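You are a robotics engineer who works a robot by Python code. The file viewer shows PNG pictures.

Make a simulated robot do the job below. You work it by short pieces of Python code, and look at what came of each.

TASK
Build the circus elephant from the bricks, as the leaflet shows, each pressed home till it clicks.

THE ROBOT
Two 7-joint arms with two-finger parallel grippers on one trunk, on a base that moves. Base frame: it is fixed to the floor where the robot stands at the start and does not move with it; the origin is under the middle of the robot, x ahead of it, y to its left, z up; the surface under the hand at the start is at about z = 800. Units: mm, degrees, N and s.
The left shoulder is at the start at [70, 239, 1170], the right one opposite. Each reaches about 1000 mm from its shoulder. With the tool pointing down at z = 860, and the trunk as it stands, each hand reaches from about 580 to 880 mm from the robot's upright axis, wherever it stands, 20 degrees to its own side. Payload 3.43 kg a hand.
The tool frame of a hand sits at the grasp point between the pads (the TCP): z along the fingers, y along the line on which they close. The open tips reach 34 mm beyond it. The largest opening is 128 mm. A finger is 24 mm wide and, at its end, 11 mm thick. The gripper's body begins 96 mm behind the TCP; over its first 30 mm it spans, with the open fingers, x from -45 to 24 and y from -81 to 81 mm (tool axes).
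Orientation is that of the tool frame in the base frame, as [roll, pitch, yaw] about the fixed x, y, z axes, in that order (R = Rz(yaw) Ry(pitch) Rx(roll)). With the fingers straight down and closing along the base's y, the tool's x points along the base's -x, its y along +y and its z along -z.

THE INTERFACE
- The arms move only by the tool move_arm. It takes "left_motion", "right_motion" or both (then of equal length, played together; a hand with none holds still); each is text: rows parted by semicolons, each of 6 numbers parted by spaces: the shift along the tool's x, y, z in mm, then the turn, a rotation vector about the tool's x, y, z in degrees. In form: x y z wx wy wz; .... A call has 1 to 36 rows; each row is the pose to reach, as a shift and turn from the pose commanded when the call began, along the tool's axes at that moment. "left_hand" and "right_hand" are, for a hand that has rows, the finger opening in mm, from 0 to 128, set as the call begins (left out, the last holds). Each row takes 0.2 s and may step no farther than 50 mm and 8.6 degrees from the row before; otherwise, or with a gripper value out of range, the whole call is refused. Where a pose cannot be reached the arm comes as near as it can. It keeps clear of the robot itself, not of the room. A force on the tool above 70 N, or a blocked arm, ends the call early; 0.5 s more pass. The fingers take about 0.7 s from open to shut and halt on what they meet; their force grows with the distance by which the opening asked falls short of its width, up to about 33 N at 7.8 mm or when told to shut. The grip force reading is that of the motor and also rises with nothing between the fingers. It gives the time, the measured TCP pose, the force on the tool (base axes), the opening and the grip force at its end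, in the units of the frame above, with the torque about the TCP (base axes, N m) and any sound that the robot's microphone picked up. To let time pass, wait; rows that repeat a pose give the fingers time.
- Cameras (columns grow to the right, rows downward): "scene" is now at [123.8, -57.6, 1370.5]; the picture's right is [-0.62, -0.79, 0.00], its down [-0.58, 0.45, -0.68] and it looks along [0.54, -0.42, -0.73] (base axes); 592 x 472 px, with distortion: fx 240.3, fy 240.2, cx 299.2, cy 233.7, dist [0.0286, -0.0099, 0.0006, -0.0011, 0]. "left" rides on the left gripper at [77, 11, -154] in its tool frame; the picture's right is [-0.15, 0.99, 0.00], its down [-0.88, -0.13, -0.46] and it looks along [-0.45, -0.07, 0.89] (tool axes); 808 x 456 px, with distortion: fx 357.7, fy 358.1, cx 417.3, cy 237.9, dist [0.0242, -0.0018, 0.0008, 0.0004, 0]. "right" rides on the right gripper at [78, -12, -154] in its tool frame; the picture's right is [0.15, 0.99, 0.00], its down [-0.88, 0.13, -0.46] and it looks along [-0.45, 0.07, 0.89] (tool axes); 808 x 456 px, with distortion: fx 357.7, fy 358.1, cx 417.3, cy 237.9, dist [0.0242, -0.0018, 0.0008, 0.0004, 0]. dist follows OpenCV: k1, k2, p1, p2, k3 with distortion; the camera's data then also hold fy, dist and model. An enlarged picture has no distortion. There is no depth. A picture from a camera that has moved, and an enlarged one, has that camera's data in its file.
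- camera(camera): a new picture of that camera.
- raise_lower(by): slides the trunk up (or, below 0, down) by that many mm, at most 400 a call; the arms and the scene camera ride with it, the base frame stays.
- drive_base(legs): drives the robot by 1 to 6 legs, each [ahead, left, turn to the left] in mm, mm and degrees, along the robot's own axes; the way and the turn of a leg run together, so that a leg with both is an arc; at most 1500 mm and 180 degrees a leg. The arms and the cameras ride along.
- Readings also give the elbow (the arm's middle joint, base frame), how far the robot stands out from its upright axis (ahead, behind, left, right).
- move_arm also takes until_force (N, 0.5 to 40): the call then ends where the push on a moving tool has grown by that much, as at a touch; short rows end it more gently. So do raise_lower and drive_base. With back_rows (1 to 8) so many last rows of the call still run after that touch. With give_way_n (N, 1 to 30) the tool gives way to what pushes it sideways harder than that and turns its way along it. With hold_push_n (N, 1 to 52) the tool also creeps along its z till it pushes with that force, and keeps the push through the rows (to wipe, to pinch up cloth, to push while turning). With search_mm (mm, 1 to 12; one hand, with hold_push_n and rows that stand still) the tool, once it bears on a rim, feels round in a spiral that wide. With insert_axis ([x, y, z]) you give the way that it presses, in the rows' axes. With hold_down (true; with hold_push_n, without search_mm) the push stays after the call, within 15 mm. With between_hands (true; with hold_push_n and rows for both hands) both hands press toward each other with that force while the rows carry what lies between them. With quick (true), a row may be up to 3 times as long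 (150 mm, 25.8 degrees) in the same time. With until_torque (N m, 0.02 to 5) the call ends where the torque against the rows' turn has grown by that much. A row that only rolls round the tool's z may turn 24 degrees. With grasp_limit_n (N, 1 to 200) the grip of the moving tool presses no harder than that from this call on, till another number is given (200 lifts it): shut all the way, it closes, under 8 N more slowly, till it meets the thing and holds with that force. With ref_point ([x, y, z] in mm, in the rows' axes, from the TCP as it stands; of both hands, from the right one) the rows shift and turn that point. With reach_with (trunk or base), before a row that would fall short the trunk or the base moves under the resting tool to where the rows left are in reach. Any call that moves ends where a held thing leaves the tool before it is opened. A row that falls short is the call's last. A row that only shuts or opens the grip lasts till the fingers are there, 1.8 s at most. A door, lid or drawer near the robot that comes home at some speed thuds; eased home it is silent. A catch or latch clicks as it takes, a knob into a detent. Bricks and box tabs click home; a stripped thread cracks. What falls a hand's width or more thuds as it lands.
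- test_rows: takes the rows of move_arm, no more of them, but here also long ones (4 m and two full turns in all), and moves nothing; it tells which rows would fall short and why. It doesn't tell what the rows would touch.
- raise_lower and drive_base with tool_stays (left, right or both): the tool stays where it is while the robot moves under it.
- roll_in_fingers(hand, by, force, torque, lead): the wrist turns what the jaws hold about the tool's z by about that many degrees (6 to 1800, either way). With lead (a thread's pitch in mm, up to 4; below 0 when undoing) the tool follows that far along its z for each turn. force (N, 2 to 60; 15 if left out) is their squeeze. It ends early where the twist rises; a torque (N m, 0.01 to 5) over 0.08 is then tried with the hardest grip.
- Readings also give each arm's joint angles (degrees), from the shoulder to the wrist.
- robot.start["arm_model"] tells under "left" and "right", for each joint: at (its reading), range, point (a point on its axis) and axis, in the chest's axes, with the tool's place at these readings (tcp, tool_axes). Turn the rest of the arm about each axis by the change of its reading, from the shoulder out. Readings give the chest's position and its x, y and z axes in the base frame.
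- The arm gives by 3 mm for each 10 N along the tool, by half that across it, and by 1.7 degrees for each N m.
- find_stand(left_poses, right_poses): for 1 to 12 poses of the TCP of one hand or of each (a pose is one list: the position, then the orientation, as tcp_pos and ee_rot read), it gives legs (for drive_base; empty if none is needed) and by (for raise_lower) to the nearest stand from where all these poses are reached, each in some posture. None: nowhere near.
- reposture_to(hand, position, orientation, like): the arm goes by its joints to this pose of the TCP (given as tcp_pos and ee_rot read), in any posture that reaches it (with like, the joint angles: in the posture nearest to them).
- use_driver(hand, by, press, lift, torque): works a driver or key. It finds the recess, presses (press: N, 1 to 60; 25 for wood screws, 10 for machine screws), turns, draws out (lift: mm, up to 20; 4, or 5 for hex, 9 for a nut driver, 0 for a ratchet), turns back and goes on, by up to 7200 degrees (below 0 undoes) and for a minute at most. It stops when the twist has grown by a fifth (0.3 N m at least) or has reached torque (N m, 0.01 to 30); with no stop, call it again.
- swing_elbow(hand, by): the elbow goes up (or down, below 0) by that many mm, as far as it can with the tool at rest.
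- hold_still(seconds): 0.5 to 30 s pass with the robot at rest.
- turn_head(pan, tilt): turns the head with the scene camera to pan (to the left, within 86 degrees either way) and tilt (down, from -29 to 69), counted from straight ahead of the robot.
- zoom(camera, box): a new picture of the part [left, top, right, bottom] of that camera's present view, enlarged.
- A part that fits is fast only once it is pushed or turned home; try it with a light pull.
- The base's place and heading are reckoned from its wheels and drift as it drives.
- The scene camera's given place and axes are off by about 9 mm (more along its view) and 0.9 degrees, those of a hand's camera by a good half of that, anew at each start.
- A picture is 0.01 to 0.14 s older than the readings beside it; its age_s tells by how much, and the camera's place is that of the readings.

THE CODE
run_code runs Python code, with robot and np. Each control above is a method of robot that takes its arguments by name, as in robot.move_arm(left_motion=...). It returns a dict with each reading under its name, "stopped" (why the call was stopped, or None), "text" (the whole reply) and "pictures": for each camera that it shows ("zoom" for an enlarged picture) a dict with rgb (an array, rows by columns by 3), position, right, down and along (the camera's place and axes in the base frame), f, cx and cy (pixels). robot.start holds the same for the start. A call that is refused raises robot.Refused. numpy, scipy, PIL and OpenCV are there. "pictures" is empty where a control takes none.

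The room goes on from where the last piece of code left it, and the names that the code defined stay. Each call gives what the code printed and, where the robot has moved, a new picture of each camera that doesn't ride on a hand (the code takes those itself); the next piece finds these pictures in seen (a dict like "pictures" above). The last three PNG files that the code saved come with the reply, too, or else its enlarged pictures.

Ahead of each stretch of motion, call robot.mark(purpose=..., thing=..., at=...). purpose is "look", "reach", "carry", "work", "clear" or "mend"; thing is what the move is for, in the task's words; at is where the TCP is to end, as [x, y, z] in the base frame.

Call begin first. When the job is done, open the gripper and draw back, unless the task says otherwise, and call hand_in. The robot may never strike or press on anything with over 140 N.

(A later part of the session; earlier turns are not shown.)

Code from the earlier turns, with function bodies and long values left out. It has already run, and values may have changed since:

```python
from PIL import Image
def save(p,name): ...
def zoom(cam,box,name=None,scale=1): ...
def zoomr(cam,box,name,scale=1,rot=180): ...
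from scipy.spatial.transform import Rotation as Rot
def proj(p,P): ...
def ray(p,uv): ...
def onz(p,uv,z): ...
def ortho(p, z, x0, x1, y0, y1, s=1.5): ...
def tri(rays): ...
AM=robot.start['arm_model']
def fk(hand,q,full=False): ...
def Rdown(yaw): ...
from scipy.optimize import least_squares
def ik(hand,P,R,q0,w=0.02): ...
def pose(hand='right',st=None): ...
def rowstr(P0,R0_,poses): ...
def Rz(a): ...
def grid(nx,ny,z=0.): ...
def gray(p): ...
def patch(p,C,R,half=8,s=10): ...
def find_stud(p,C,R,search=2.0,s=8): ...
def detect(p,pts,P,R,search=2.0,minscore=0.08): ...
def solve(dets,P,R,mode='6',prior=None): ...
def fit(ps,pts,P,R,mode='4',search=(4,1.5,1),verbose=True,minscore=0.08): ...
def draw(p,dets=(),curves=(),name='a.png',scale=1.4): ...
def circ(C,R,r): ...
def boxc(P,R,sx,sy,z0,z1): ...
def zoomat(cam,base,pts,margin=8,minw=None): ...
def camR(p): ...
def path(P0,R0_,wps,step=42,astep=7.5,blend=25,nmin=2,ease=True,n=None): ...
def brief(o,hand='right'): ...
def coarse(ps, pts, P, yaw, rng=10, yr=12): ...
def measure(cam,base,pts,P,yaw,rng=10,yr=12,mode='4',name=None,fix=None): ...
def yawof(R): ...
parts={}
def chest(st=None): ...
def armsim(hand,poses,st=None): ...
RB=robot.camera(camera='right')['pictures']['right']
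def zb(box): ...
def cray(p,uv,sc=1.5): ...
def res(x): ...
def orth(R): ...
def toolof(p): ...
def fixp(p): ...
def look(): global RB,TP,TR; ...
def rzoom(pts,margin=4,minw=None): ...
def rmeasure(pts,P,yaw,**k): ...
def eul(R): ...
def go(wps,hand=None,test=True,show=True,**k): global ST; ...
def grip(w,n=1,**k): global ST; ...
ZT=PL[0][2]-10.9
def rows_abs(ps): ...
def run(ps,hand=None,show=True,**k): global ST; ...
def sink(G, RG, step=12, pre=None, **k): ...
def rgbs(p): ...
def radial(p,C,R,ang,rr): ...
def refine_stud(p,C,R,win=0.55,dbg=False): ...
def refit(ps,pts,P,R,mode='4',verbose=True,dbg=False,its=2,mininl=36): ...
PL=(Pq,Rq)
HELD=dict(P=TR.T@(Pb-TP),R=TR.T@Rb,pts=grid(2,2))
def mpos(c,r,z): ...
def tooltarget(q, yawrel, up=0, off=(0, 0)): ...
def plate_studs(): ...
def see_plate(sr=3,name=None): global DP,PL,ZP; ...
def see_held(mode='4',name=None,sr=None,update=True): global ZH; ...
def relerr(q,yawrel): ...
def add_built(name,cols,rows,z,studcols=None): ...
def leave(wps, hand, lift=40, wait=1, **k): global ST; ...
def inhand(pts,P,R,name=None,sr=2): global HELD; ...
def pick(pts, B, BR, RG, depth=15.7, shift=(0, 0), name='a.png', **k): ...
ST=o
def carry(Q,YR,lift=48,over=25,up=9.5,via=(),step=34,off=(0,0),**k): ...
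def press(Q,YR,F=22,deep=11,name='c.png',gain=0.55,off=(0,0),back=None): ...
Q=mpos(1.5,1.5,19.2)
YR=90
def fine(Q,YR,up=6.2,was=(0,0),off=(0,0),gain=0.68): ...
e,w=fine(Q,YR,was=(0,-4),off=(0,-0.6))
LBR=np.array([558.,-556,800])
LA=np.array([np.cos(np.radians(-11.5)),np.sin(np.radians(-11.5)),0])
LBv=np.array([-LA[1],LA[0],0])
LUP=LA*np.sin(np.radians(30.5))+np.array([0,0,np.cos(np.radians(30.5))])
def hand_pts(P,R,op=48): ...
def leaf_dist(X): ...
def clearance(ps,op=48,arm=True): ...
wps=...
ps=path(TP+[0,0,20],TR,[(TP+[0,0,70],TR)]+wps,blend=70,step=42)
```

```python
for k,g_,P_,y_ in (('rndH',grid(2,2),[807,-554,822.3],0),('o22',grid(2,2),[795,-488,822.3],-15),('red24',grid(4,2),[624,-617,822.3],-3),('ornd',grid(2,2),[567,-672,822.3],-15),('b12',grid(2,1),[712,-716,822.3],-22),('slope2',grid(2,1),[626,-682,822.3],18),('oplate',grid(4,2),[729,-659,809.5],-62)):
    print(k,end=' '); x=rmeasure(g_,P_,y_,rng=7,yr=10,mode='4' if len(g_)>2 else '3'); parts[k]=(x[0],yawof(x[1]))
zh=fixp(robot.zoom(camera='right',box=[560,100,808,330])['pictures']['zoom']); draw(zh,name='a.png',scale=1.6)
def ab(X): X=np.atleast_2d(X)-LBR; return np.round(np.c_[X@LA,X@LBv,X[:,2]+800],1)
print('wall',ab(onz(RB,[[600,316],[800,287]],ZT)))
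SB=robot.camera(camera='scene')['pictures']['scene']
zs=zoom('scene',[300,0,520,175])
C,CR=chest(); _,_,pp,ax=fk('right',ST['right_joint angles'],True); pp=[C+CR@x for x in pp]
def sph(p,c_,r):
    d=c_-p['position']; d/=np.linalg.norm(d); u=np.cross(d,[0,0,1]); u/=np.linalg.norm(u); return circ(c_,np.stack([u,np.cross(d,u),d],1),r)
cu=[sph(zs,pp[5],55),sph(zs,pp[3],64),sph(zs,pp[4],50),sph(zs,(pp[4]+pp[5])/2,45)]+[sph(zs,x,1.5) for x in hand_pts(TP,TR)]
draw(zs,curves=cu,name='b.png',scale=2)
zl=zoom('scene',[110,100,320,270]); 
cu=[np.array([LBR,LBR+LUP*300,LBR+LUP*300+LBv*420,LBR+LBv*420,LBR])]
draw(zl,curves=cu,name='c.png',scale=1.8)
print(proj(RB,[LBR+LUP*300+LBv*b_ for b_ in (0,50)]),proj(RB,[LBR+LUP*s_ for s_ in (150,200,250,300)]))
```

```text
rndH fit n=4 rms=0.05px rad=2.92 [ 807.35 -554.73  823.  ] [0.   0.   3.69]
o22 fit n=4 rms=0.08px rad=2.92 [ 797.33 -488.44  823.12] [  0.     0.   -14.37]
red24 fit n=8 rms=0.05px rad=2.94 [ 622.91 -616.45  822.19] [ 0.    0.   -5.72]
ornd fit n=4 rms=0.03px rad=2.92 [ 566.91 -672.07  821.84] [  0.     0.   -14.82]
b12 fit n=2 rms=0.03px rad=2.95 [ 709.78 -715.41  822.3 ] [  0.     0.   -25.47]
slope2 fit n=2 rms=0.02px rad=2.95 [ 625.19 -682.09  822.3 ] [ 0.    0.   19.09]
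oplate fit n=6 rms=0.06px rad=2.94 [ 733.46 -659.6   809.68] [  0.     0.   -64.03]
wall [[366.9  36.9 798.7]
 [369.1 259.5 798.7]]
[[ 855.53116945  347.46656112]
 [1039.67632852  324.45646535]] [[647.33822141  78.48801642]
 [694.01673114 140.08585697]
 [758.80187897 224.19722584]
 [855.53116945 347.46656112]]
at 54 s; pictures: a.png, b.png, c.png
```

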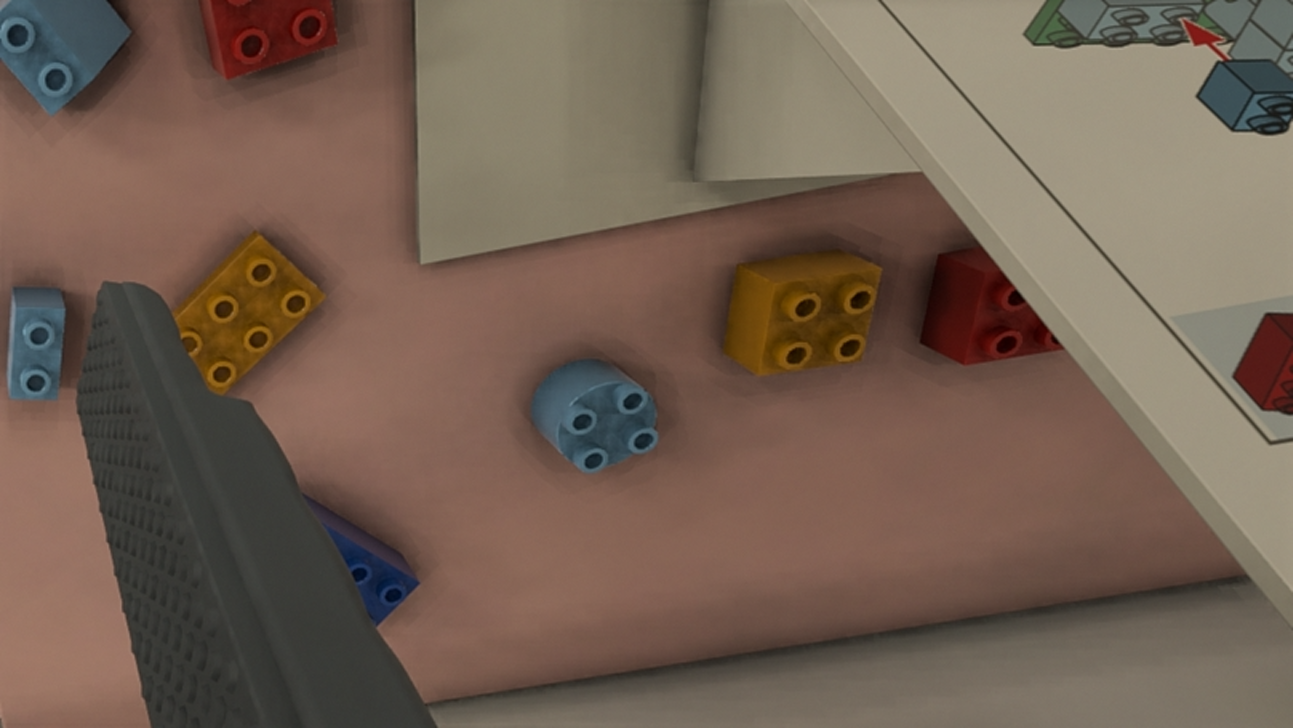

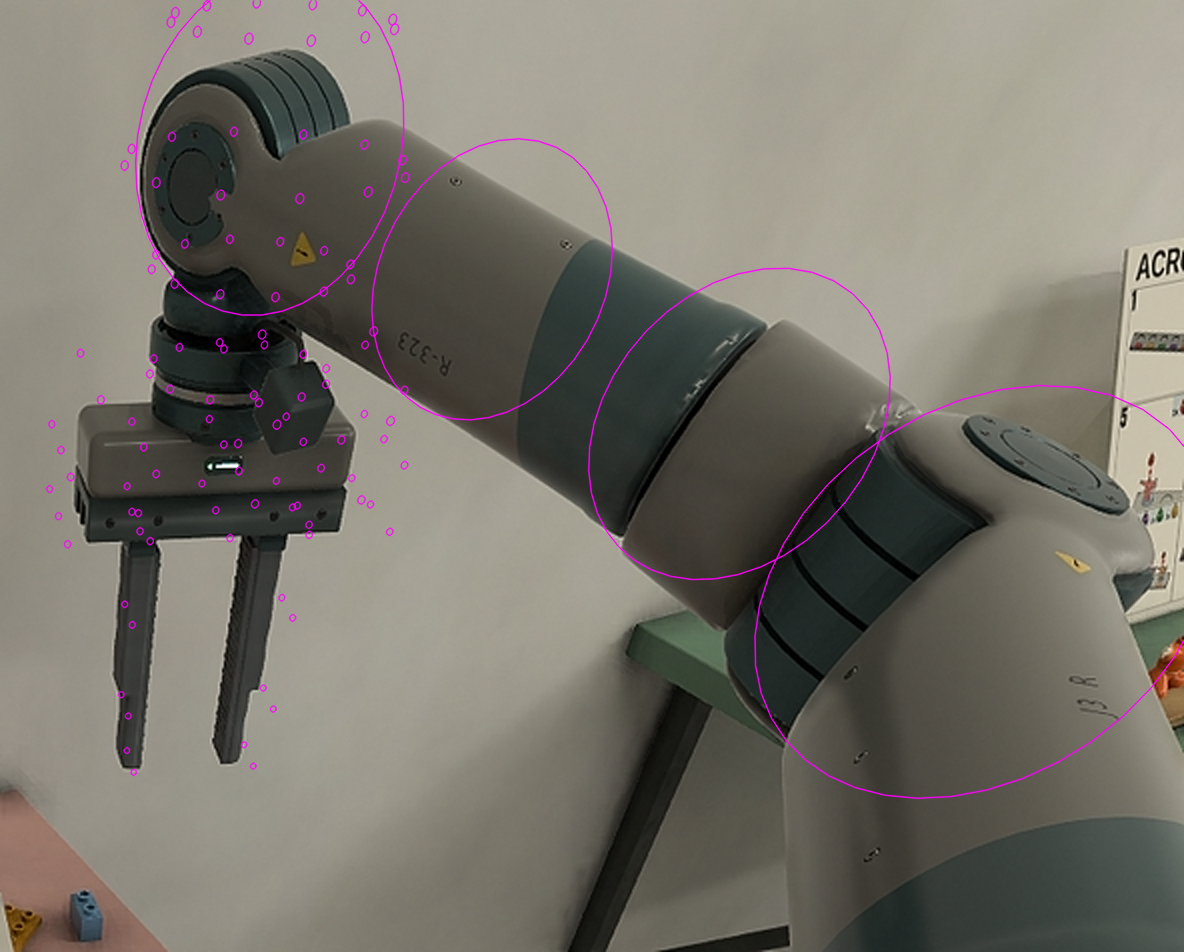

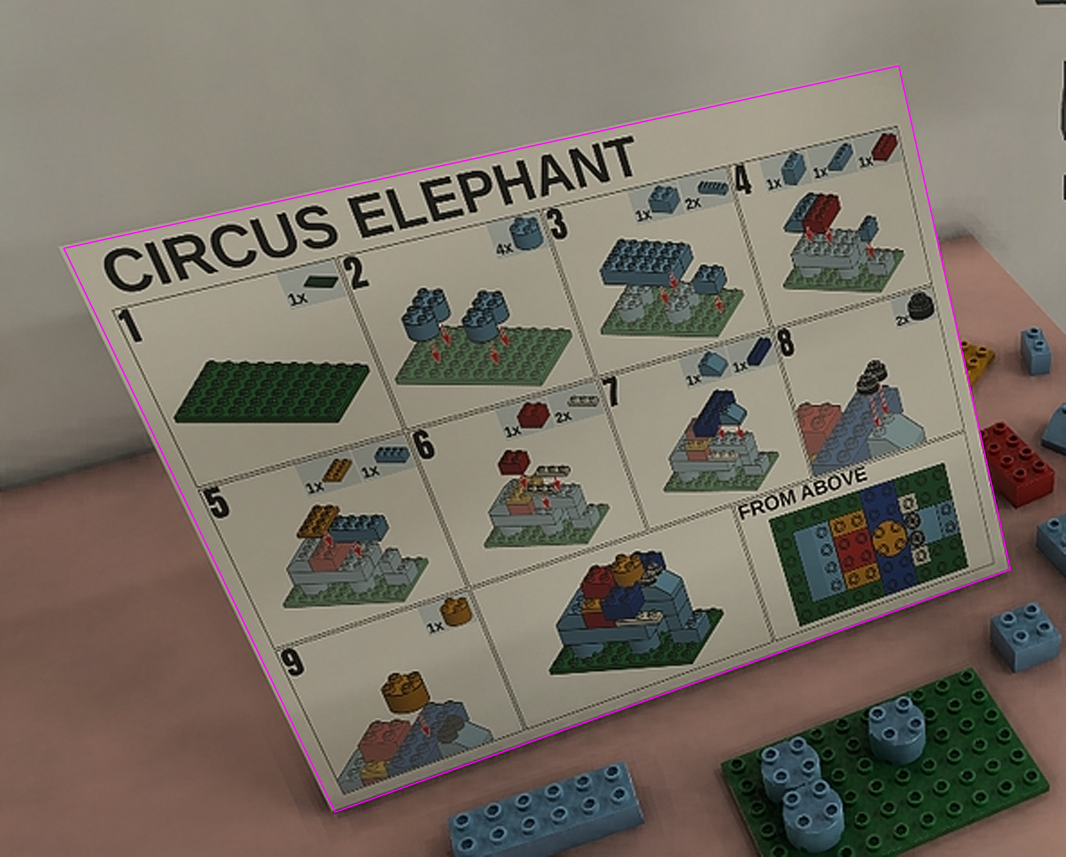

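```python
def hand_pts(P,R,op=48):
    pts=[]; hw=max(64,op/2+18)
    for y in (-1,1):
        for zz,t in ((34,11),(0,17),(-50,19),(-96,19)):
            for x in (-12,12): pts.append([x,y*(op/2+t),zz])
    for x in (-45,-10,24):
        for y in (-hw,-32,0,32,hw):
            for zz in (-96,-126): pts.append([x,y,zz])
    for x in (-45,30):
        for y in (-64,0,64): pts.append([x,y,-150])
    for a in np.arange(0,360,30):
        for zz,rr in ((-160,38),(-190,40)): pts.append([rr*np.cos(np.radians(a)),rr*np.sin(np.radians(a)),zz])
    for x,zz in ((60,-150),(100,-140),(115,-175),(75,-195)):
        for y in (-35,12): pts.append([x,y,zz])
    return P+np.array(pts,float)@R.T
def evalpath(ps,st,op=48,verbose=False):
    a=armsim('right',ps,st); res=[]
    for (P,R),(q,e,pp) in zip(ps,a):
        hp=hand_pts(P,R,op); seg=np.linspace(pp[3],pp[5],30)
        res.append([leaf_dist(hp).min(),min(leaf_dist(seg).min()-46,leaf_dist(pp[5]).min()-55),367-max(((hp-LBR)@LA).max(),(pp[5]-LBR)@LA+55),e,pp[3][2]])
    res=np.array(res)
    if verbose: print(np.round(res).astype(int).T, np.round(a[-1][0]))
    return res,a
def stand(dx,dy,dz,keep_tool=True):
    st=dict(ST); st['chest position']=(np.array(ST['chest position'])+[dx,dy,dz]).tolist(); return st
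def fromab(a,b,z): return np.array([*(LBR+a*LA+b*LBv)[:2],z])
red22=np.array([822,-432,822.5]); print(ab(red22),ab(parts['rndH'][0]))
for dx,dy,dz in ((100,-20,0),(100,-20,100),(100,-20,160),(100,-20,220),(130,-30,160),(130,-100,160),(70,-20,160)):
    st=stand(dx,dy,dz)
    for nm,B,yaw in (('rnd',parts['rndH'][0],93.7),('red',red22,70)):
      for tilt in (0,6):
        RG=Rot.from_rotvec(LBv*np.radians(tilt)).as_matrix()@Rdown(yaw)
        G=B+[0,0,18]
        ps=path(TP,TR,[(fromab(250,-90,900),RG),(G+[0,0,32],RG),(G,RG)])
        res,a=evalpath(ps,st)
        print((dx,dy,dz),nm,tilt,'hand %.0f fore %.0f wall %.0f ik %.1f'%(res[:,0].min(),res[:,1].min(),res[:,2].min(),res[:,3].max()),'elbowz %.0f'%res[-1,4],np.round(a[-1][0]))
```

```text
[[234.  174.1 822.5]] [[244.1  51.  823. ]]
(100, -20, 0) rnd 0 hand 20 fore -24 wall 45 ik 0.0 elbowz 1084 [  73.   47.  -75.   76. -102.   90.  -66.]
(100, -20, 0) rnd 6 hand 25 fore -22 wall 30 ik 0.0 elbowz 1085 [ 74.  44. -75.  69. -99.  95. -70.]
(100, -20, 0) red 0 hand 20 fore -29 wall 52 ik 0.0 elbowz 1074 [  74.   37.  -75.   78. -104.   92.  -31.]
(100, -20, 0) red 6 hand 21 fore -29 wall 37 ik 0.0 elbowz 1075 [  74.   34.  -75.   71. -100.   95.  -35.]
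(100, -20, 100) rnd 0 hand 20 fore -7 wall 45 ik 0.0 elbowz 1143 [  67.   44.  -78.   70. -104.   80.  -69.]
(100, -20, 100) rnd 6 hand 25 fore -3 wall 30 ik 0.0 elbowz 1143 [  68.   41.  -78.   62. -100.   85.  -74.]
(100, -20, 100) red 0 hand 20 fore -11 wall 52 ik 0.0 elbowz 1130 [  67.   34.  -79.   72. -107.   82.  -34.]
(100, -20, 100) red 6 hand 21 fore -7 wall 37 ik 0.0 elbowz 1132 [  68.   32.  -78.   64. -102.   86.  -39.]
(100, -20, 160) rnd 0 hand 20 fore 2 wall 45 ik 0.0 elbowz 1176 [  63.   41.  -79.   64. -105.   74.  -71.]
(100, -20, 160) rnd 6 hand 25 fore 8 wall 30 ik 0.0 elbowz 1176 [  64.   38.  -79.   55. -101.   79.  -77.]
(100, -20, 160) red 0 hand 20 fore -2 wall 52 ik 0.0 elbowz 1163 [  64.   32.  -80.   65. -109.   77.  -36.]
(100, -20, 160) red 6 hand 21 fore 4 wall 37 ik 0.0 elbowz 1165 [  65.   29.  -80.   57. -104.   81.  -42.]
(100, -20, 220) rnd 0 hand 20 fore 9 wall 45 ik 0.0 elbowz 1207 [  59.   37.  -80.   55. -105.   69.  -75.]
(100, -20, 220) rnd 6 hand 25 fore 17 wall 30 ik 0.0 elbowz 1207 [  61.   33.  -80.   45. -101.   74.  -82.]
(100, -20, 220) red 0 hand 20 fore 5 wall 52 ik 0.0 elbowz 1195 [  60.   28.  -81.   57. -110.   71.  -40.]
(100, -20, 220) red 6 hand 21 fore 13 wall 37 ik 0.0 elbowz 1198 [  61.   24.  -80.   47. -104.   75.  -47.]
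(130, -30, 160) rnd 0 hand 20 fore 4 wall 45 ik 0.0 elbowz 1180 [  62.   45.  -81.   73. -106.   74.  -65.]
(130, -30, 160) rnd 6 hand 25 fore 11 wall 30 ik 0.0 elbowz 1179 [  63.   42.  -81.   66. -101.   78.  -71.]
(130, -30, 160) red 0 hand 20 fore 0 wall 52 ik 0.0 elbowz 1164 [  63.   35.  -82.   74. -109.   77.  -30.]
(130, -30, 160) red 6 hand 21 fore 7 wall 37 ik 0.0 elbowz 1165 [  64.   32.  -82.   67. -104.   80.  -36.]
(130, -100, 160) rnd 0 hand 20 fore 5 wall 45 ik 0.0 elbowz 1166 [  61.   41.  -80.   77. -109.   77.  -57.]
(130, -100, 160) rnd 6 hand 25 fore 13 wall 30 ik 0.0 elbowz 1167 [  63.   38.  -80.   70. -104.   80.  -62.]
(130, -100, 160) red 0 hand 20 fore -1 wall 52 ik 0.0 elbowz 1150 [  62.   29.  -80.   74. -112.   80.  -25.]
(130, -100, 160) red 6 hand 21 fore 5 wall 37 ik 0.0 elbowz 1154 [  63.   26.  -80.   67. -106.   82.  -30.]
(70, -20, 160) rnd 0 hand 20 fore -0 wall 45 ik 0.0 elbowz 1173 [  64.   37.  -77.   54. -105.   75.  -77.]
(70, -20, 160) rnd 6 hand 25 fore 6 wall 30 ik 0.0 elbowz 1175 [  65.   32.  -77.   43. -101.   80.  -84.]
(70, -20, 160) red 0 hand 20 fore -4 wall 52 ik 0.0 elbowz 1163 [  65.   27.  -78.   56. -108.   77.  -42.]
(70, -20, 160) red 6 hand 21 fore 2 wall 37 ik 0.0 elbowz 1167 [  66.   23.  -78.   45. -104.   81.  -49.]
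at 54 s; pictures: none, as the robot has not moved
```

```python
def swing_sim(st,P,R,ez,q0=None):
    C,CR=chest(st); q=np.array(st['right_joint angles'] if q0 is None else q0,float); rng=np.array(AM['right']['range'],float)
    Pc=CR.T@(P-C); Rc=CR.T@R
    def res(x):
        p,r,pp,_=fk('right',x,True)
        return np.r_[p-Pc,200*Rot.from_matrix(r@Rc.T).as_rotvec(),0.1*((C+CR@pp[3])[2]-ez)]
    s=least_squares(res,q,bounds=(rng[:,0],rng[:,1])); s2=dict(st); s2['right_joint angles']=s.x.tolist()
    return s2,(C+CR@fk('right',s.x,True)[2][3])
for dx,dy,dz,ez in ((120,-25,120,1450),(120,-25,160,1490),(120,-25,160,1550),(100,-20,160,1490),(140,-30,160,1490)):
    st=stand(dx,dy,dz); P0=TP+[dx,dy,dz]
    st,E=swing_sim(st,P0,TR,ez); print((dx,dy,dz),'elbow',np.round(E),np.round(st['right_joint angles']))
    for nm,B,yaw in (('rnd',parts['rndH'][0],93.7),('red',red22,70)):
      for tilt in (0,4):
        RG=Rot.from_rotvec(LBv*np.radians(tilt)).as_matrix()@Rdown(yaw)
        G=B+[0,0,18]
        ps=path(P0,TR,[(fromab(250,-90,900),RG),(G+[0,0,32],RG),(G,RG)])
        res,a=evalpath(ps,st,op=46)
        print('   ',nm,tilt,'hand %.0f fore %.0f wall %.0f ik %.1f'%(res[:,0].min(),res[:,1].min(),res[:,2].min(),res[:,3].max()),'elbowz %.0f'%res[-1,4],np.round(a[-1][0]))
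    q=a[-1][0]; st2=dict(st); st2['right_joint angles']=q.tolist(); out=[]
    for nm,P,yaw in (('leg4',[447,-410,890],168),('b22',[495,-523,885],78),('b26L',[553,-233,885],75),('top',[468,-396,975],78),('slope4',[363,-620,885],0),('b24',[453,-664,885],78),('w2',[396,-325,870],78),('w1',[449,-141,870],78),('blk',[369,-480,870],168)):
        ps=path(*ps[-1],[(np.array(P,float),Rdown(yaw))]) if False else path(G,RG,[(np.array([600,-700,900.]),Rdown(100)),(np.array(P,float),Rdown(yaw))],step=80,astep=30)
        a2=armsim('right',ps,st2); out.append('%s q4=%.0f q6=%.0f q7=%.0f e=%.0f'%(nm,a2[-1][0][3],a2[-1][0][5],a2[-1][0][6],a2[-1][1]))
    print('    ',' | '.join(out))
```

```text
(120, -25, 120) elbow [ 426. -737. 1428.] [ 129.   56. -147.   75.  -63.   75. -143.]
    rnd 0 hand 30 fore 34 wall 43 ik 0.0 elbowz 1309 [  98.   35. -146.   74.  -62.   44.  -70.]
    rnd 4 hand 40 fore 43 wall 34 ik 0.0 elbowz 1302 [  97.   34. -146.   69.  -56.   49.  -76.]
    red 0 hand 28 fore 29 wall 48 ik 0.0 elbowz 1313 [  98.   24. -146.   75.  -62.   43.  -34.]
    red 4 hand 35 fore 40 wall 41 ik 0.0 elbowz 1305 [  96.   23. -145.   71.  -56.   47.  -41.]
     leg4 q4=144 q6=73 q7=-75 e=17 | b22 q4=137 q6=60 q7=-5 e=0 | b26L q4=126 q6=64 q7=34 e=0 | top q4=144 q6=86 q7=10 e=28 | slope4 q4=142 q6=81 q7=36 e=0 | b24 q4=128 q6=71 q7=-43 e=0 | w2 q4=144 q6=103 q7=21 e=32 | w1 q4=130 q6=77 q7=51 e=0 | blk q4=144 q6=73 q7=-98 e=41
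(120, -25, 160) elbow [ 426. -737. 1468.] [ 129.   56. -147.   75.  -63.   75. -143.]
    rnd 0 hand 30 fore 35 wall 43 ik 0.0 elbowz 1319 [  93.   34. -146.   70.  -61.   41.  -72.]
    rnd 4 hand 41 fore 45 wall 34 ik 0.0 elbowz 1311 [  92.   32. -146.   65.  -54.   46.  -78.]
    red 0 hand 28 fore 29 wall 48 ik 0.0 elbowz 1321 [  93.   22. -146.   71.  -62.   41.  -36.]
    red 4 hand 35 fore 41 wall 41 ik 0.0 elbowz 1313 [  92.   21. -146.   67.  -55.   45.  -43.]
     leg4 q4=144 q6=63 q7=-59 e=0 | b22 q4=133 q6=57 q7=-3 e=0 | b26L q4=123 q6=65 q7=33 e=0 | top q4=144 q6=80 q7=13 e=19 | slope4 q4=139 q6=65 q7=46 e=0 | b24 q4=125 q6=60 q7=-39 e=0 | w2 q4=144 q6=88 q7=32 e=11 | w1 q4=126 q6=78 q7=48 e=0 | blk q4=144 q6=68 q7=-86 e=20
(120, -25, 160) elbow [ 426. -737. 1468.] [ 129.   56. -147.   75.  -63.   75. -143.]
    rnd 0 hand 30 fore 35 wall 43 ik 0.0 elbowz 1319 [  93.   34. -146.   70.  -61.   41.  -72.]
    rnd 4 hand 41 fore 45 wall 34 ik 0.0 elbowz 1311 [  92.   32. -146.   65.  -54.   46.  -78.]
    red 0 hand 28 fore 29 wall 48 ik 0.0 elbowz 1321 [  93.   22. -146.   71.  -62.   41.  -36.]
    red 4 hand 35 fore 41 wall 41 ik 0.0 elbowz 1313 [  92.   21. -146.   67.  -55.   45.  -43.]
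     leg4 q4=144 q6=63 q7=-59 e=0 | b22 q4=133 q6=57 q7=-3 e=0 | b26L q4=123 q6=65 q7=33 e=0 | top q4=144 q6=80 q7=13 e=19 | slope4 q4=139 q6=65 q7=46 e=0 | b24 q4=125 q6=60 q7=-39 e=0 | w2 q4=144 q6=88 q7=32 e=11 | w1 q4=126 q6=78 q7=48 e=0 | blk q4=144 q6=68 q7=-86 e=20
(100, -20, 160) elbow [ 406. -732. 1468.] [ 129.   56. -147.   75.  -63.   75. -143.]
    rnd 0 hand 30 fore 33 wall 44 ik 0.0 elbowz 1310 [  92.   32. -146.   64.  -56.   43.  -77.]
    rnd 4 hand 40 fore 41 wall 34 ik 0.0 elbowz 1299 [  90.   30. -146.   58.  -50.   49.  -83.]
    red 0 hand 28 fore 28 wall 51 ik 0.0 elbowz 1313 [  92.   21. -146.   65.  -57.   43.  -41.]
    red 4 hand 35 fore 37 wall 41 ik 0.0 elbowz 1303 [  90.   20. -146.   60.  -50.   48.  -48.]
     leg4 q4=141 q6=60 q7=-62 e=0 | b22 q4=130 q6=55 q7=-5 e=0 | b26L q4=120 q6=62 q7=29 e=0 | top q4=144 q6=68 q7=17 e=7 | slope4 q4=136 q6=64 q7=46 e=0 | b24 q4=122 q6=59 q7=-39 e=0 | w2 q4=144 q6=78 q7=39 e=2 | w1 q4=125 q6=75 q7=45 e=0 | blk q4=144 q6=63 q7=-78 e=10
(140, -30, 160) elbow [ 446. -742. 1468.] [ 129.   56. -147.   75.  -63.   75. -143.]
    rnd 0 hand 30 fore 38 wall 38 ik 0.0 elbowz 1326 [  94.   35. -146.   75.  -66.   40.  -67.]
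    rnd 4 hand 41 fore 48 wall 31 ik 0.0 elbowz 1320 [  93.   34. -146.   71.  -59.   44.  -73.]
    red 0 hand 28 fore 29 wall 38 ik 0.0 elbowz 1328 [  94.   24. -146.   77.  -67.   40.  -30.]
    red 4 hand 35 fore 44 wall 33 ik 0.0 elbowz 1321 [  93.   23. -145.   72.  -59.   44.  -37.]
     leg4 q4=144 q6=70 q7=-66 e=12 | b22 q4=136 q6=58 q7=0 e=0 | b26L q4=125 q6=68 q7=36 e=0 | top q4=144 q6=89 q7=11 e=32 | slope4 q4=141 q6=65 q7=46 e=0 | b24 q4=128 q6=62 q7=-39 e=0 | w2 q4=144 q6=99 q7=24 e=20 | w1 q4=128 q6=82 q7=50 e=0 | blk q4=144 q6=70 q7=-91 e=30
at 54 s; pictures: none, as the robot has not moved
```

```python
for dx,dy,dz,ez in ((60,-12,120,1400),(60,-12,160,1440),(70,-14,140,1420),(70,-14,140,1390),(50,-10,120,1400)):
    st=stand(dx,dy,dz); P0=TP+[dx,dy,dz]
    st,E=swing_sim(st,P0,TR,ez); print((dx,dy,dz),'elbow',np.round(E),np.round(st['right_joint angles']))
    for nm,B,yaw in (('rnd',parts['rndH'][0],93.7),('red',red22,70)):
      for tilt in (0,4):
        RG=Rot.from_rotvec(LBv*np.radians(tilt)).as_matrix()@Rdown(yaw)
        G=B+[0,0,18]
        ps=path(P0,TR,[(fromab(200,-150,980),Rdown(110)),(fromab(250,-90,900),RG),(G+[0,0,32],RG),(G,RG)])
        res,a=evalpath(ps,st,op=46)
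        print('   ',nm,tilt,'hand %.0f fore %.0f wall %.0f ik %.1f'%(res[:,0].min(),res[:,1].min(),res[:,2].min(),res[:,3].max()),'elbowz %.0f'%res[-1,4],np.round(a[-1][0]))
    q=a[-1][0]; st2=dict(st); st2['right_joint angles']=q.tolist(); out=[]
    for nm,P,yaw in (('leg4',[447,-410,890],168),('top',[468,-396,975],78),('slope4',[363,-620,885],0),('w2',[396,-325,870],78),('blk',[369,-480,870],168)):
        ps=path(G,RG,[(np.array([600,-700,900.]),Rdown(100)),(np.array(P,float),Rdown(yaw))],step=80,astep=30)
        a2=armsim('right',ps,st2); out.append('%s q4=%.0f q6=%.0f q7=%.0f e=%.0f'%(nm,a2[-1][0][3],a2[-1][0][5],a2[-1][0][6],a2[-1][1]))
    print('    ',' | '.join(out))
```

```text
(60, -12, 120) elbow [ 361. -737. 1400.] [ 124.   59. -135.   75.  -70.   80. -141.]
    rnd 0 hand 30 fore 21 wall 45 ik 0.0 elbowz 1262 [  90.   32. -136.   54.  -59.   54.  -81.]
    rnd 4 hand 35 fore 26 wall 35 ik 0.0 elbowz 1248 [  88.   30. -134.   48.  -56.   60.  -86.]
    red 0 hand 28 fore 19 wall 52 ik 0.0 elbowz 1271 [  91.   21. -139.   57.  -57.   52.  -47.]
    red 4 hand 35 fore 25 wall 42 ik 0.0 elbowz 1256 [  89.   20. -137.   50.  -53.   58.  -52.]
     leg4 q4=139 q6=57 q7=-71 e=0 | top q4=141 q6=61 q7=12 e=0 | slope4 q4=135 q6=73 q7=40 e=0 | w2 q4=144 q6=71 q7=36 e=1 | blk q4=144 q6=63 q7=-84 e=7
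(60, -12, 160) elbow [ 361. -737. 1440.] [ 124.   59. -135.   75.  -70.   80. -141.]
    rnd 0 hand 30 fore 23 wall 45 ik 0.0 elbowz 1269 [  85.   30. -135.   49.  -58.   52.  -84.]
    rnd 4 hand 35 fore 26 wall 35 ik 0.0 elbowz 1252 [  82.   28. -133.   41.  -54.   59.  -89.]
    red 0 hand 28 fore 20 wall 52 ik 0.0 elbowz 1277 [  87.   20. -139.   52.  -56.   50.  -49.]
    red 4 hand 35 fore 25 wall 42 ik 0.0 elbowz 1260 [  84.   18. -137.   44.  -52.   57.  -55.]
     leg4 q4=136 q6=55 q7=-69 e=0 | top q4=139 q6=61 q7=14 e=0 | slope4 q4=132 q6=61 q7=46 e=0 | w2 q4=140 q6=71 q7=35 e=0 | blk q4=141 q6=58 q7=-75 e=0
(70, -14, 140) elbow [ 371. -739. 1420.] [ 124.   59. -135.   75.  -70.   80. -141.]
    rnd 0 hand 30 fore 24 wall 45 ik 0.0 elbowz 1273 [  88.   32. -136.   56.  -60.   52.  -80.]
    rnd 4 hand 35 fore 29 wall 35 ik 0.0 elbowz 1260 [  86.   30. -135.   49.  -56.   58.  -85.]
    red 0 hand 28 fore 22 wall 52 ik 0.0 elbowz 1282 [  90.   21. -140.   58.  -58.   50.  -45.]
    red 4 hand 35 fore 28 wall 42 ik 0.0 elbowz 1267 [  88.   20. -138.   52.  -54.   56.  -51.]
     leg4 q4=139 q6=57 q7=-68 e=0 | top q4=142 q6=62 q7=15 e=0 | slope4 q4=135 q6=68 q7=43 e=0 | w2 q4=143 q6=73 q7=37 e=0 | blk q4=144 q6=62 q7=-79 e=4
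(70, -14, 140) elbow [ 369. -748. 1390.] [ 116.   62. -121.   75.  -77.   86. -139.]
    rnd 0 hand 30 fore 20 wall 45 ik 0.0 elbowz 1252 [  84.   35. -124.   56.  -71.   57.  -77.]
    rnd 4 hand 35 fore 25 wall 35 ik 0.0 elbowz 1242 [  83.   33. -123.   49.  -67.   62.  -82.]
    red 0 hand 28 fore 18 wall 52 ik 0.0 elbowz 1257 [  86.   25. -126.   58.  -71.   56.  -42.]
    red 4 hand 35 fore 23 wall 42 ik 0.0 elbowz 1246 [  84.   23. -125.   52.  -67.   61.  -47.]
     leg4 q4=139 q6=61 q7=-72 e=0 | top q4=142 q6=68 q7=13 e=0 | slope4 q4=135 q6=66 q7=44 e=0 | w2 q4=143 q6=76 q7=35 e=0 | blk q4=144 q6=63 q7=-81 e=4
(50, -10, 120) elbow [ 351. -735. 1400.] [ 124.   59. -135.   75.  -70.   80. -141.]
    rnd 0 hand 30 fore 19 wall 45 ik 0.0 elbowz 1254 [  89.   31. -135.   50.  -58.   55.  -84.]
    rnd 4 hand 35 fore 23 wall 35 ik 0.0 elbowz 1238 [  86.   28. -133.   43.  -54.   62.  -89.]
    red 0 hand 28 fore 17 wall 52 ik 0.0 elbowz 1263 [  90.   20. -139.   53.  -56.   53.  -49.]
    red 4 hand 35 fore 21 wall 42 ik 0.0 elbowz 1247 [  88.   19. -137.   46.  -52.   60.  -54.]
     leg4 q4=138 q6=56 q7=-73 e=0 | top q4=140 q6=60 q7=10 e=0 | slope4 q4=134 q6=72 q7=41 e=0 | w2 q4=143 q6=69 q7=35 e=0 | blk q4=144 q6=61 q7=-82 e=2
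at 54 s; pictures: none, as the robot has not moved
```

```python
robot.mark(purpose='reach',thing='round blue brick (fourth leg), behind the leaflet',at=[807,-555,841])
o=robot.drive_base(legs=[[90,-18,0]]); ST=o; brief(o); print(o['robot x, y, heading'],o['left_elbow'])
assert o['stopped'] is None
o=robot.raise_lower(by=160,tool_stays='right'); ST=o; brief(o); print(o['right_elbow'],o['chest position'])
look()
st,E=swing_sim(ST,TP,TR,1600); print('highest elbow',E,np.round(st['right_joint angles']))
for ez in (1340,1360,1380,1400):
    st,E=swing_sim(ST,TP,TR,ez)
    G=parts['rndH'][0]+[0,0,18]; RG=Rdown(93.7)
    ps=path(TP,TR,[(fromab(250,-90,900),RG),(G+[0,0,32],RG),(G,RG)])
    print(ez,np.round(st['right_joint angles'])); res,a=evalpath(ps,st,op=46,verbose=True)
save(RB,'a.png')
```

```text
t 55.9 pos [727.6, -730.9, 997.5] rot [-179.9, 0.0, 148.0] F [0.1, 0.5, -0.3] T [0.01, 0.0, -0.02] open 46.1 grip 0.0 q [85, 64, -70, 76, -96, 104, -137] stopped None
  >> stops so far: 1
[109.2, -147.5, 0.1] [560.5, 245.3, 1272.8]
t 58.9 pos [727.1, -730.9, 995.9] rot [-179.9, -0.1, 148.0] F [-0.2, -0.4, 0.3] T [0.0, -0.02, 0.03] open 46.1 grip 0.1 q [70, 64, -73, 75, -98, 86, -138] stopped None
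  >> stops so far: 1
[386.4, -755.4, 1261.7] [113.7, -149.9, 1327.4]
highest elbow [ 432.33122684 -727.31890679 1399.65463457] [ 112.   55. -147.   74.  -64.   58. -143.]
1340 [  97.   62. -117.   74.  -80.   71. -139.]
[[  91   90   68   50   41   36   27   34   33   30   30   39   44]
 [ 165  154  143  133  123  114  106   92   70   57   49   33   22]
 [  95   84   75   66   59   53   48   44   45   47   49   49   49]
 [   0    0    0    0    0    0    0    0    0    0    0    0    0]
 [1337 1332 1326 1320 1313 1306 1298 1289 1287 1285 1282 1268 1259]] [  81.   38. -120.   60.  -77.   56.  -73.]
1360 [ 103.   60. -128.   74.  -75.   67. -140.]
[[  91   90   68   50   41   36   27   34   33   30   30   39   44]
 [ 165  154  143  133  123  114  106   92   70   57   52   36   26]
 [  95   84   75   66   59   53   48   44   45   47   49   49   49]
 [   0    0    0    0    0    0    0    0    0    0    0    0    0]
 [1357 1352 1346 1340 1332 1325 1316 1307 1306 1305 1303 1288 1278]] [  86.   35. -130.   60.  -69.   51.  -75.]
1380 [ 108.   58. -138.   74.  -70.   62. -141.]
[[  91   90   68   50   41   36   27   34   33   30   30   39   44]
 [ 165  154  143  133  123  114  106   92   70   57   52   39   29]
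 [  95   84   75   66   59   53   48   44   45   47   49   49   49]
 [   0    0    0    0    0    0    0    0    0    0    0    0    0]
 [1377 1371 1365 1358 1351 1342 1333 1323 1323 1323 1322 1306 1295]] [  89.   33. -140.   60.  -60.   47.  -78.]
1400 [ 112.   55. -147.   74.  -64.   58. -143.]
[[  91   90   68   50   41   36   27   34   33   30   30   39   44]
 [ 165  154  143  133  123  114  106   92   70   57   52   41   31]
 [  95   84   75   66   59   53   48   44   45   47   49   49   49]
 [   0    0    0    0    0    0    0    0    0    0    0    0    0]
 [1395 1389 1382 1374 1365 1356 1346 1335 1334 1334 1332 1316 1304]] [  91.   31. -146.   60.  -53.   44.  -80.]
at 59 s; pictures: scene, a.png
```

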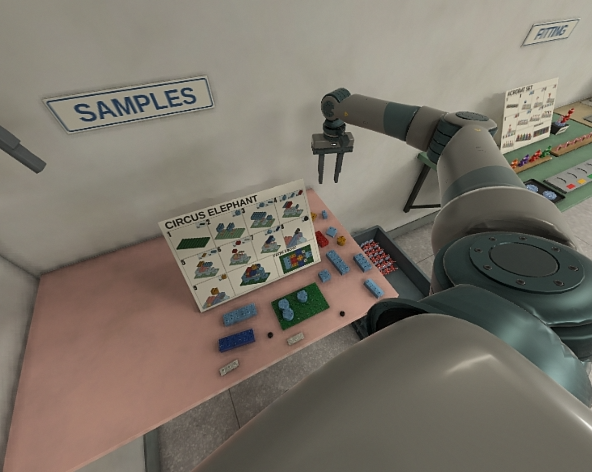

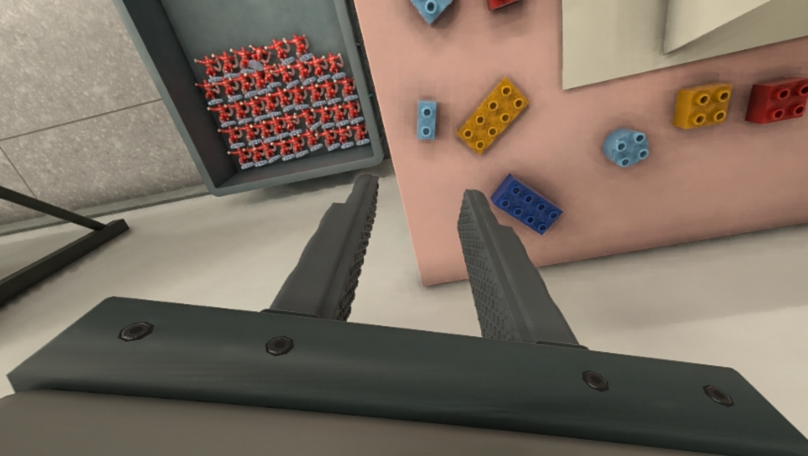

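```python
for k,g_,P_,y_ in (('rndH',grid(2,2),[807,-554,822.3],3.7),('red22',grid(2,2),[822,-430,822.3],-15),('oplate',grid(4,2),[733,-659,809.5],-64),('b12',grid(2,1),[710,-715,822.3],-25),('spareblue',grid(4,2),[830,-665,822.3],30)):
    print(k,end=' '); x=rmeasure(g_,P_,y_,rng=9 if k!='spareblue' else 15,yr=15,mode='4' if len(g_)>2 else '3'); parts[k]=(x[0],yawof(x[1]))
o=robot.swing_elbow(hand='right',by=125); ST=o; brief(o); print(o['right_elbow']); look()
B=parts['rndH'][0]; RG=Rdown(78); H=np.array([B[0],B[1],822.5+34+17])
wps=[(fromab(252,-100,915),Rdown(84)),(H+LA*6+[0,0,12]-LBv*25,RG),(H,RG)]
ps=path(TP,TR,wps,step=28,blend=40)
res,a=evalpath(ps+[(H-[0,0,33],RG)],ST,op=46,verbose=True)
print(robot.test_rows(right_motion=rows_abs(ps))['text'])
```

```text
rndH fit n=4 rms=0.03px rad=2.94 [ 807.71 -555.46  821.64] [0.   0.   3.69]
red22 fit n=3 rms=0.02px rad=2.92 [ 819.64 -429.38  821.8 ] [  0.     0.   -12.75]
oplate fit n=8 rms=0.04px rad=2.94 [ 733.49 -660.47  808.85] [  0.     0.   -64.04]
b12 fit n=2 rms=0.02px rad=2.95 [ 709.71 -716.22  822.3 ] [  0.     0.   -25.56]
spareblue fit n=8 rms=0.05px rad=2.93 [ 826.78 -655.7   822.02] [ 0.    0.   33.57]
t 61.2 pos [726.9, -731.9, 997.5] rot [180.0, 0.0, 148.0] F [0.1, -0.5, -0.4] T [-0.01, 0.02, -0.01] open 46.1 grip 0.1 q [109, 58, -139, 75, -70, 62, -140] stopped None
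  >> stops so far: 1
[417.8, -743.0, 1386.6]
[[  93   96   77   62   54   50   37   37   52   45   35   38   41   42
    42   59]
 [ 168  160  152  145  137  131  124  115  102   86   73   66   61   54
    51   30]
 [  95   85   76   68   61   56   52   49   48   49   50   51   53   56
    58   58]
 [   0    0    0    0    0    0    0    0    0    0    0    0    0    0
     0    0]
 [1381 1377 1372 1367 1362 1355 1349 1342 1335 1333 1333 1332 1330 1328
  1327 1299]] [  90.   32. -143.   60.  -56.   46.  -63.]
every row is in reach
at 61 s; pictures: scene, 391_zoom.png, 392_zoom.png, 393_zoom.png
```

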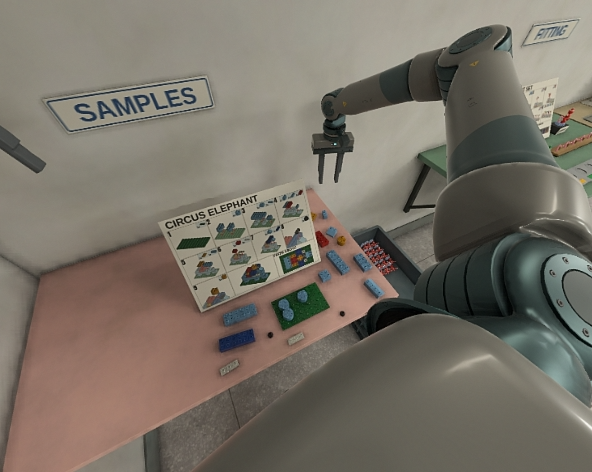

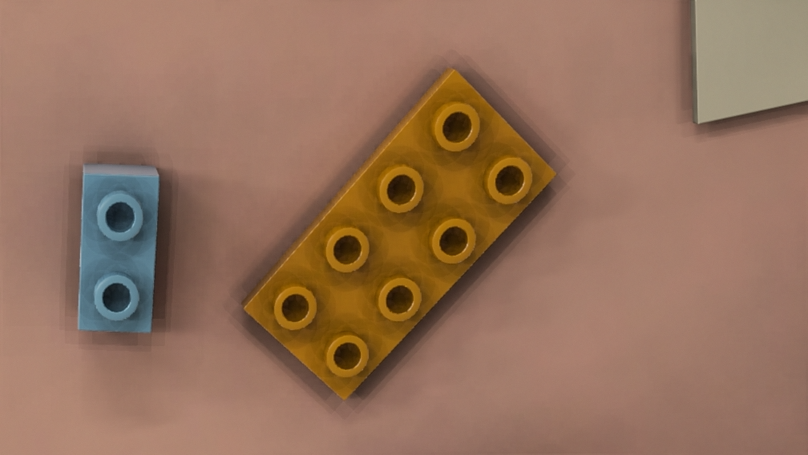

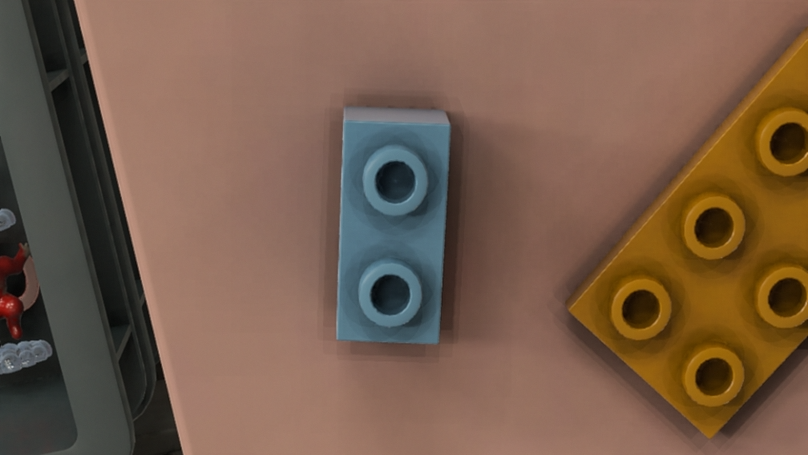

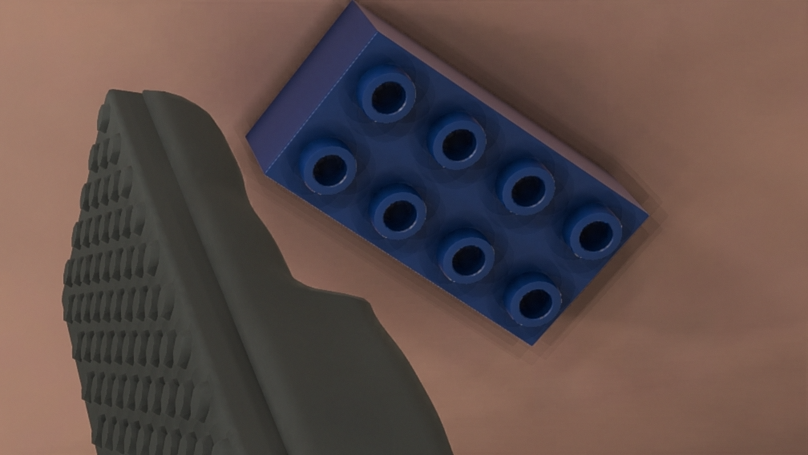

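```python
wps=[(fromab(250,-140,915),Rdown(80)),(H+LA*6+[0,0,12]-LBv*25,RG),(H,RG)]
ps=path(TP,TR,wps,step=28,blend=40)
res,a=evalpath(ps,ST,op=46,verbose=True)
assert res[:,:3].min()>30
run(ps); print(ST['right_elbow'])
res,a=evalpath([(TP,TR),(H-[0,0,33],RG)],ST,op=46,verbose=True)
r_=rmeasure(grid(2,2),B,3.7,name='a.png',rng=6,yr=4); print('in tool',np.round(TR.T@(r_[0]-TP),2))
save(RB,'b.png'); zoom('scene',[230,110,400,246],'c.png',1.6)
```

```text
[[  95  102   87   76   68   68   64   57   57   61   63   44   37   39
    41   42   42]
 [ 170  165  160  156  152  148  145  140  132  115   97   82   71   64
    60   54   51]
 [  96   86   78   70   64   59   56   53   52   52   52   52   52   53
    53   56   58]
 [   0    0    0    0    0    0    0    0    0    0    0    0    0    0
     0    0    0]
 [1381 1376 1372 1366 1361 1354 1348 1340 1333 1329 1330 1332 1332 1332
  1330 1328 1327]] [  94.   33. -144.   64.  -57.   47.  -62.]
t 65.3 pos [806.9, -555.4, 873.9] rot [-179.9, -0.3, 78.2] F [-1.0, -0.3, -0.3] T [0.01, -0.01, -0.01] open 46.1 grip 0.0 q [88, 39, -124, 66, -75, 56, -55] stopped None
  >> right joints allow a turn about the tool's z of: [230.0, -110.0]
  >> stops so far: 1
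   cam-tool [ 805.59 -551.9   874.3 ] [-179.82   -0.2    78.11] err [-2.12  3.57  0.8 ] [0.24 0.13 0.11]
[526.7, -638.4, 1291.8]
[[  39   59]
 [  48   23]
 [  61   58]
 [   0    0]
 [1289 1264]] [  83.   37. -124.   60.  -74.   55.  -58.]
fit n=4 rms=0.12px rad=2.98 [ 806.21 -553.04  823.08] [0.   0.   3.66]
in tool [-1.17  1.   51.21]
at 65 s; pictures: scene, a.png, b.png, c.png
```

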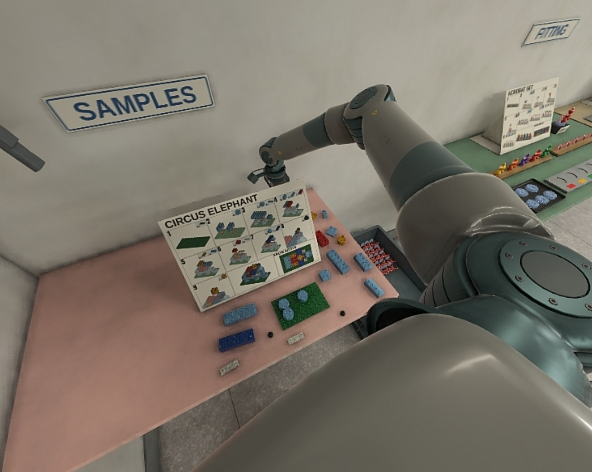

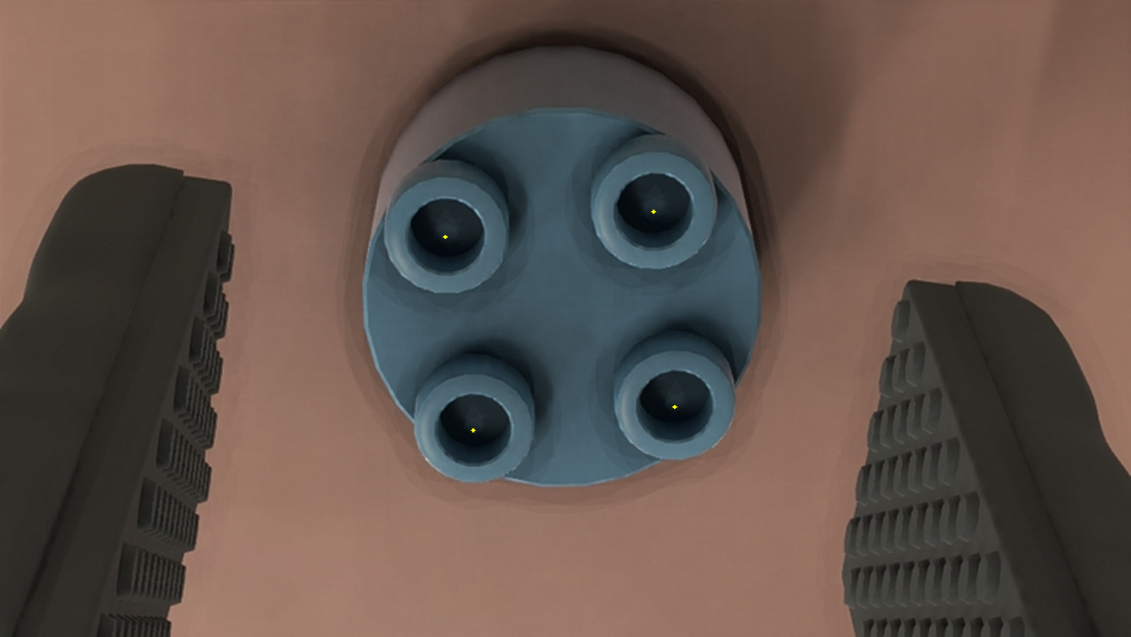

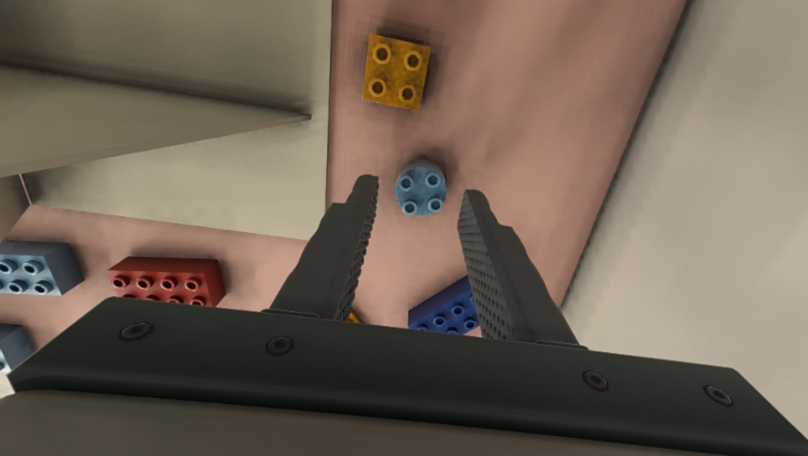

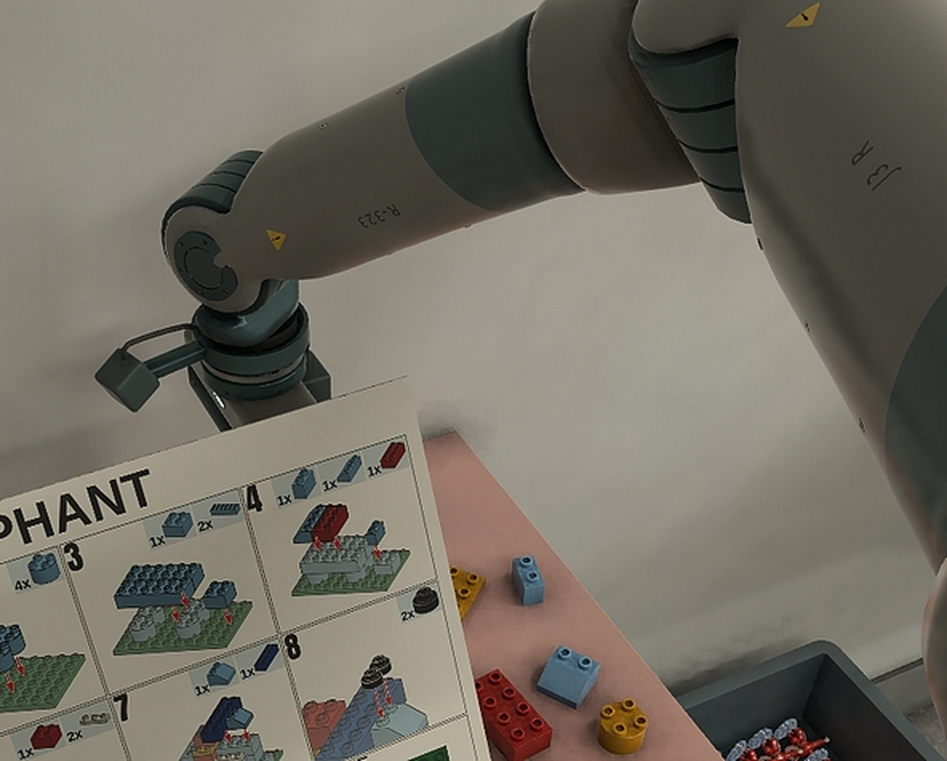

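```python
pick(grid(2,2),r_[0],r_[1],Rdown(78)); print(ST['right_elbow'])
Q=mpos(5.5,1.5,19.2); YR=180
PL=(np.array([467.6,-397.6,809.5]),Rz(-101.9))
Pt_,Rt_=tooltarget(Q,YR,up=11,off=(0,-4.5)); print(Pt_,eul(Rt_))
wps=[(TP+[0,0,52]+LA*5,TR),(fromab(248,-135,905),TR),(fromab(120,-150,915),Rdown(95)),(fromab(-45,-110,915),Rdown(125)),(Pt_+[0,0,36],Rt_),(Pt_,Rt_)]
ps=path(TP,TR,wps,step=38,blend=40); print(len(ps))
res,a=evalpath(ps,ST,op=32,verbose=True)
print(robot.test_rows(right_motion=rows_abs(ps))['text'])
```

```text
t 66.8 pos [810.0, -555.5, 840.6] rot [179.8, -0.2, 78.2] F [0.8, -0.1, -0.1] T [0.01, 0.0, 0.02] open 46.1 grip 0.1 q [84, 38, -124, 62, -75, 54, -57] stopped None
  >> right joints allow a turn about the tool's z of: [230.0, -110.0]
  >> stops so far: 1
   cam-tool [ 808.26 -554.74  840.86] [ 1.7972e+02 -6.0000e-02  7.8210e+01] err [ 2.05 -1.7  -0.51] [ 0.   -0.29  0.21]
t 68.0 pos [809.5, -555.5, 840.9] rot [179.7, 0.2, 78.0] F [-1.1, 0.6, -0.2] T [0.0, 0.0, 0.03] open 30.1 grip 33.0 q [84, 37, -124, 62, -76, 54, -56] stopped None
  >> right joints allow a turn about the tool's z of: [230.0, -110.0]
  >> stops so far: 1
held n=4 [ 0.4  -0.36 17.94] [-179.73   -0.2    74.41]
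[530.1, -627.4, 1267.5]
[ 444.66897688 -408.9399084   857.64626043] [179.73   0.21 152.51]
23
[[  50   38   36   35   54   62   44   43   44   65   91   85   93  100
    98   85   85   96  108  119  129  127  124]
 [  40   62   66   72   88  109  119  115  116  121  128  138  155  174
   184  185  190  199  210  220  229  222  216]
 [  56   54   54   54   55   57   77  109  142  176  209  243  278  314
   342  359  375  391  407  424  441  447  447]
 [   0    0    0    0    0    0    0    0    0    0    0    0    0    0
     0    0    0    0    0    0    0    0    0]
 [1278 1296 1298 1297 1296 1294 1302 1313 1320 1323 1324 1322 1319 1316
  1314 1314 1313 1309 1303 1293 1278 1260 1252]] [  79.   52. -128.  137. -132.   66.  -55.]
every row is in reach
at 68 s; pictures: scene, a.png
```

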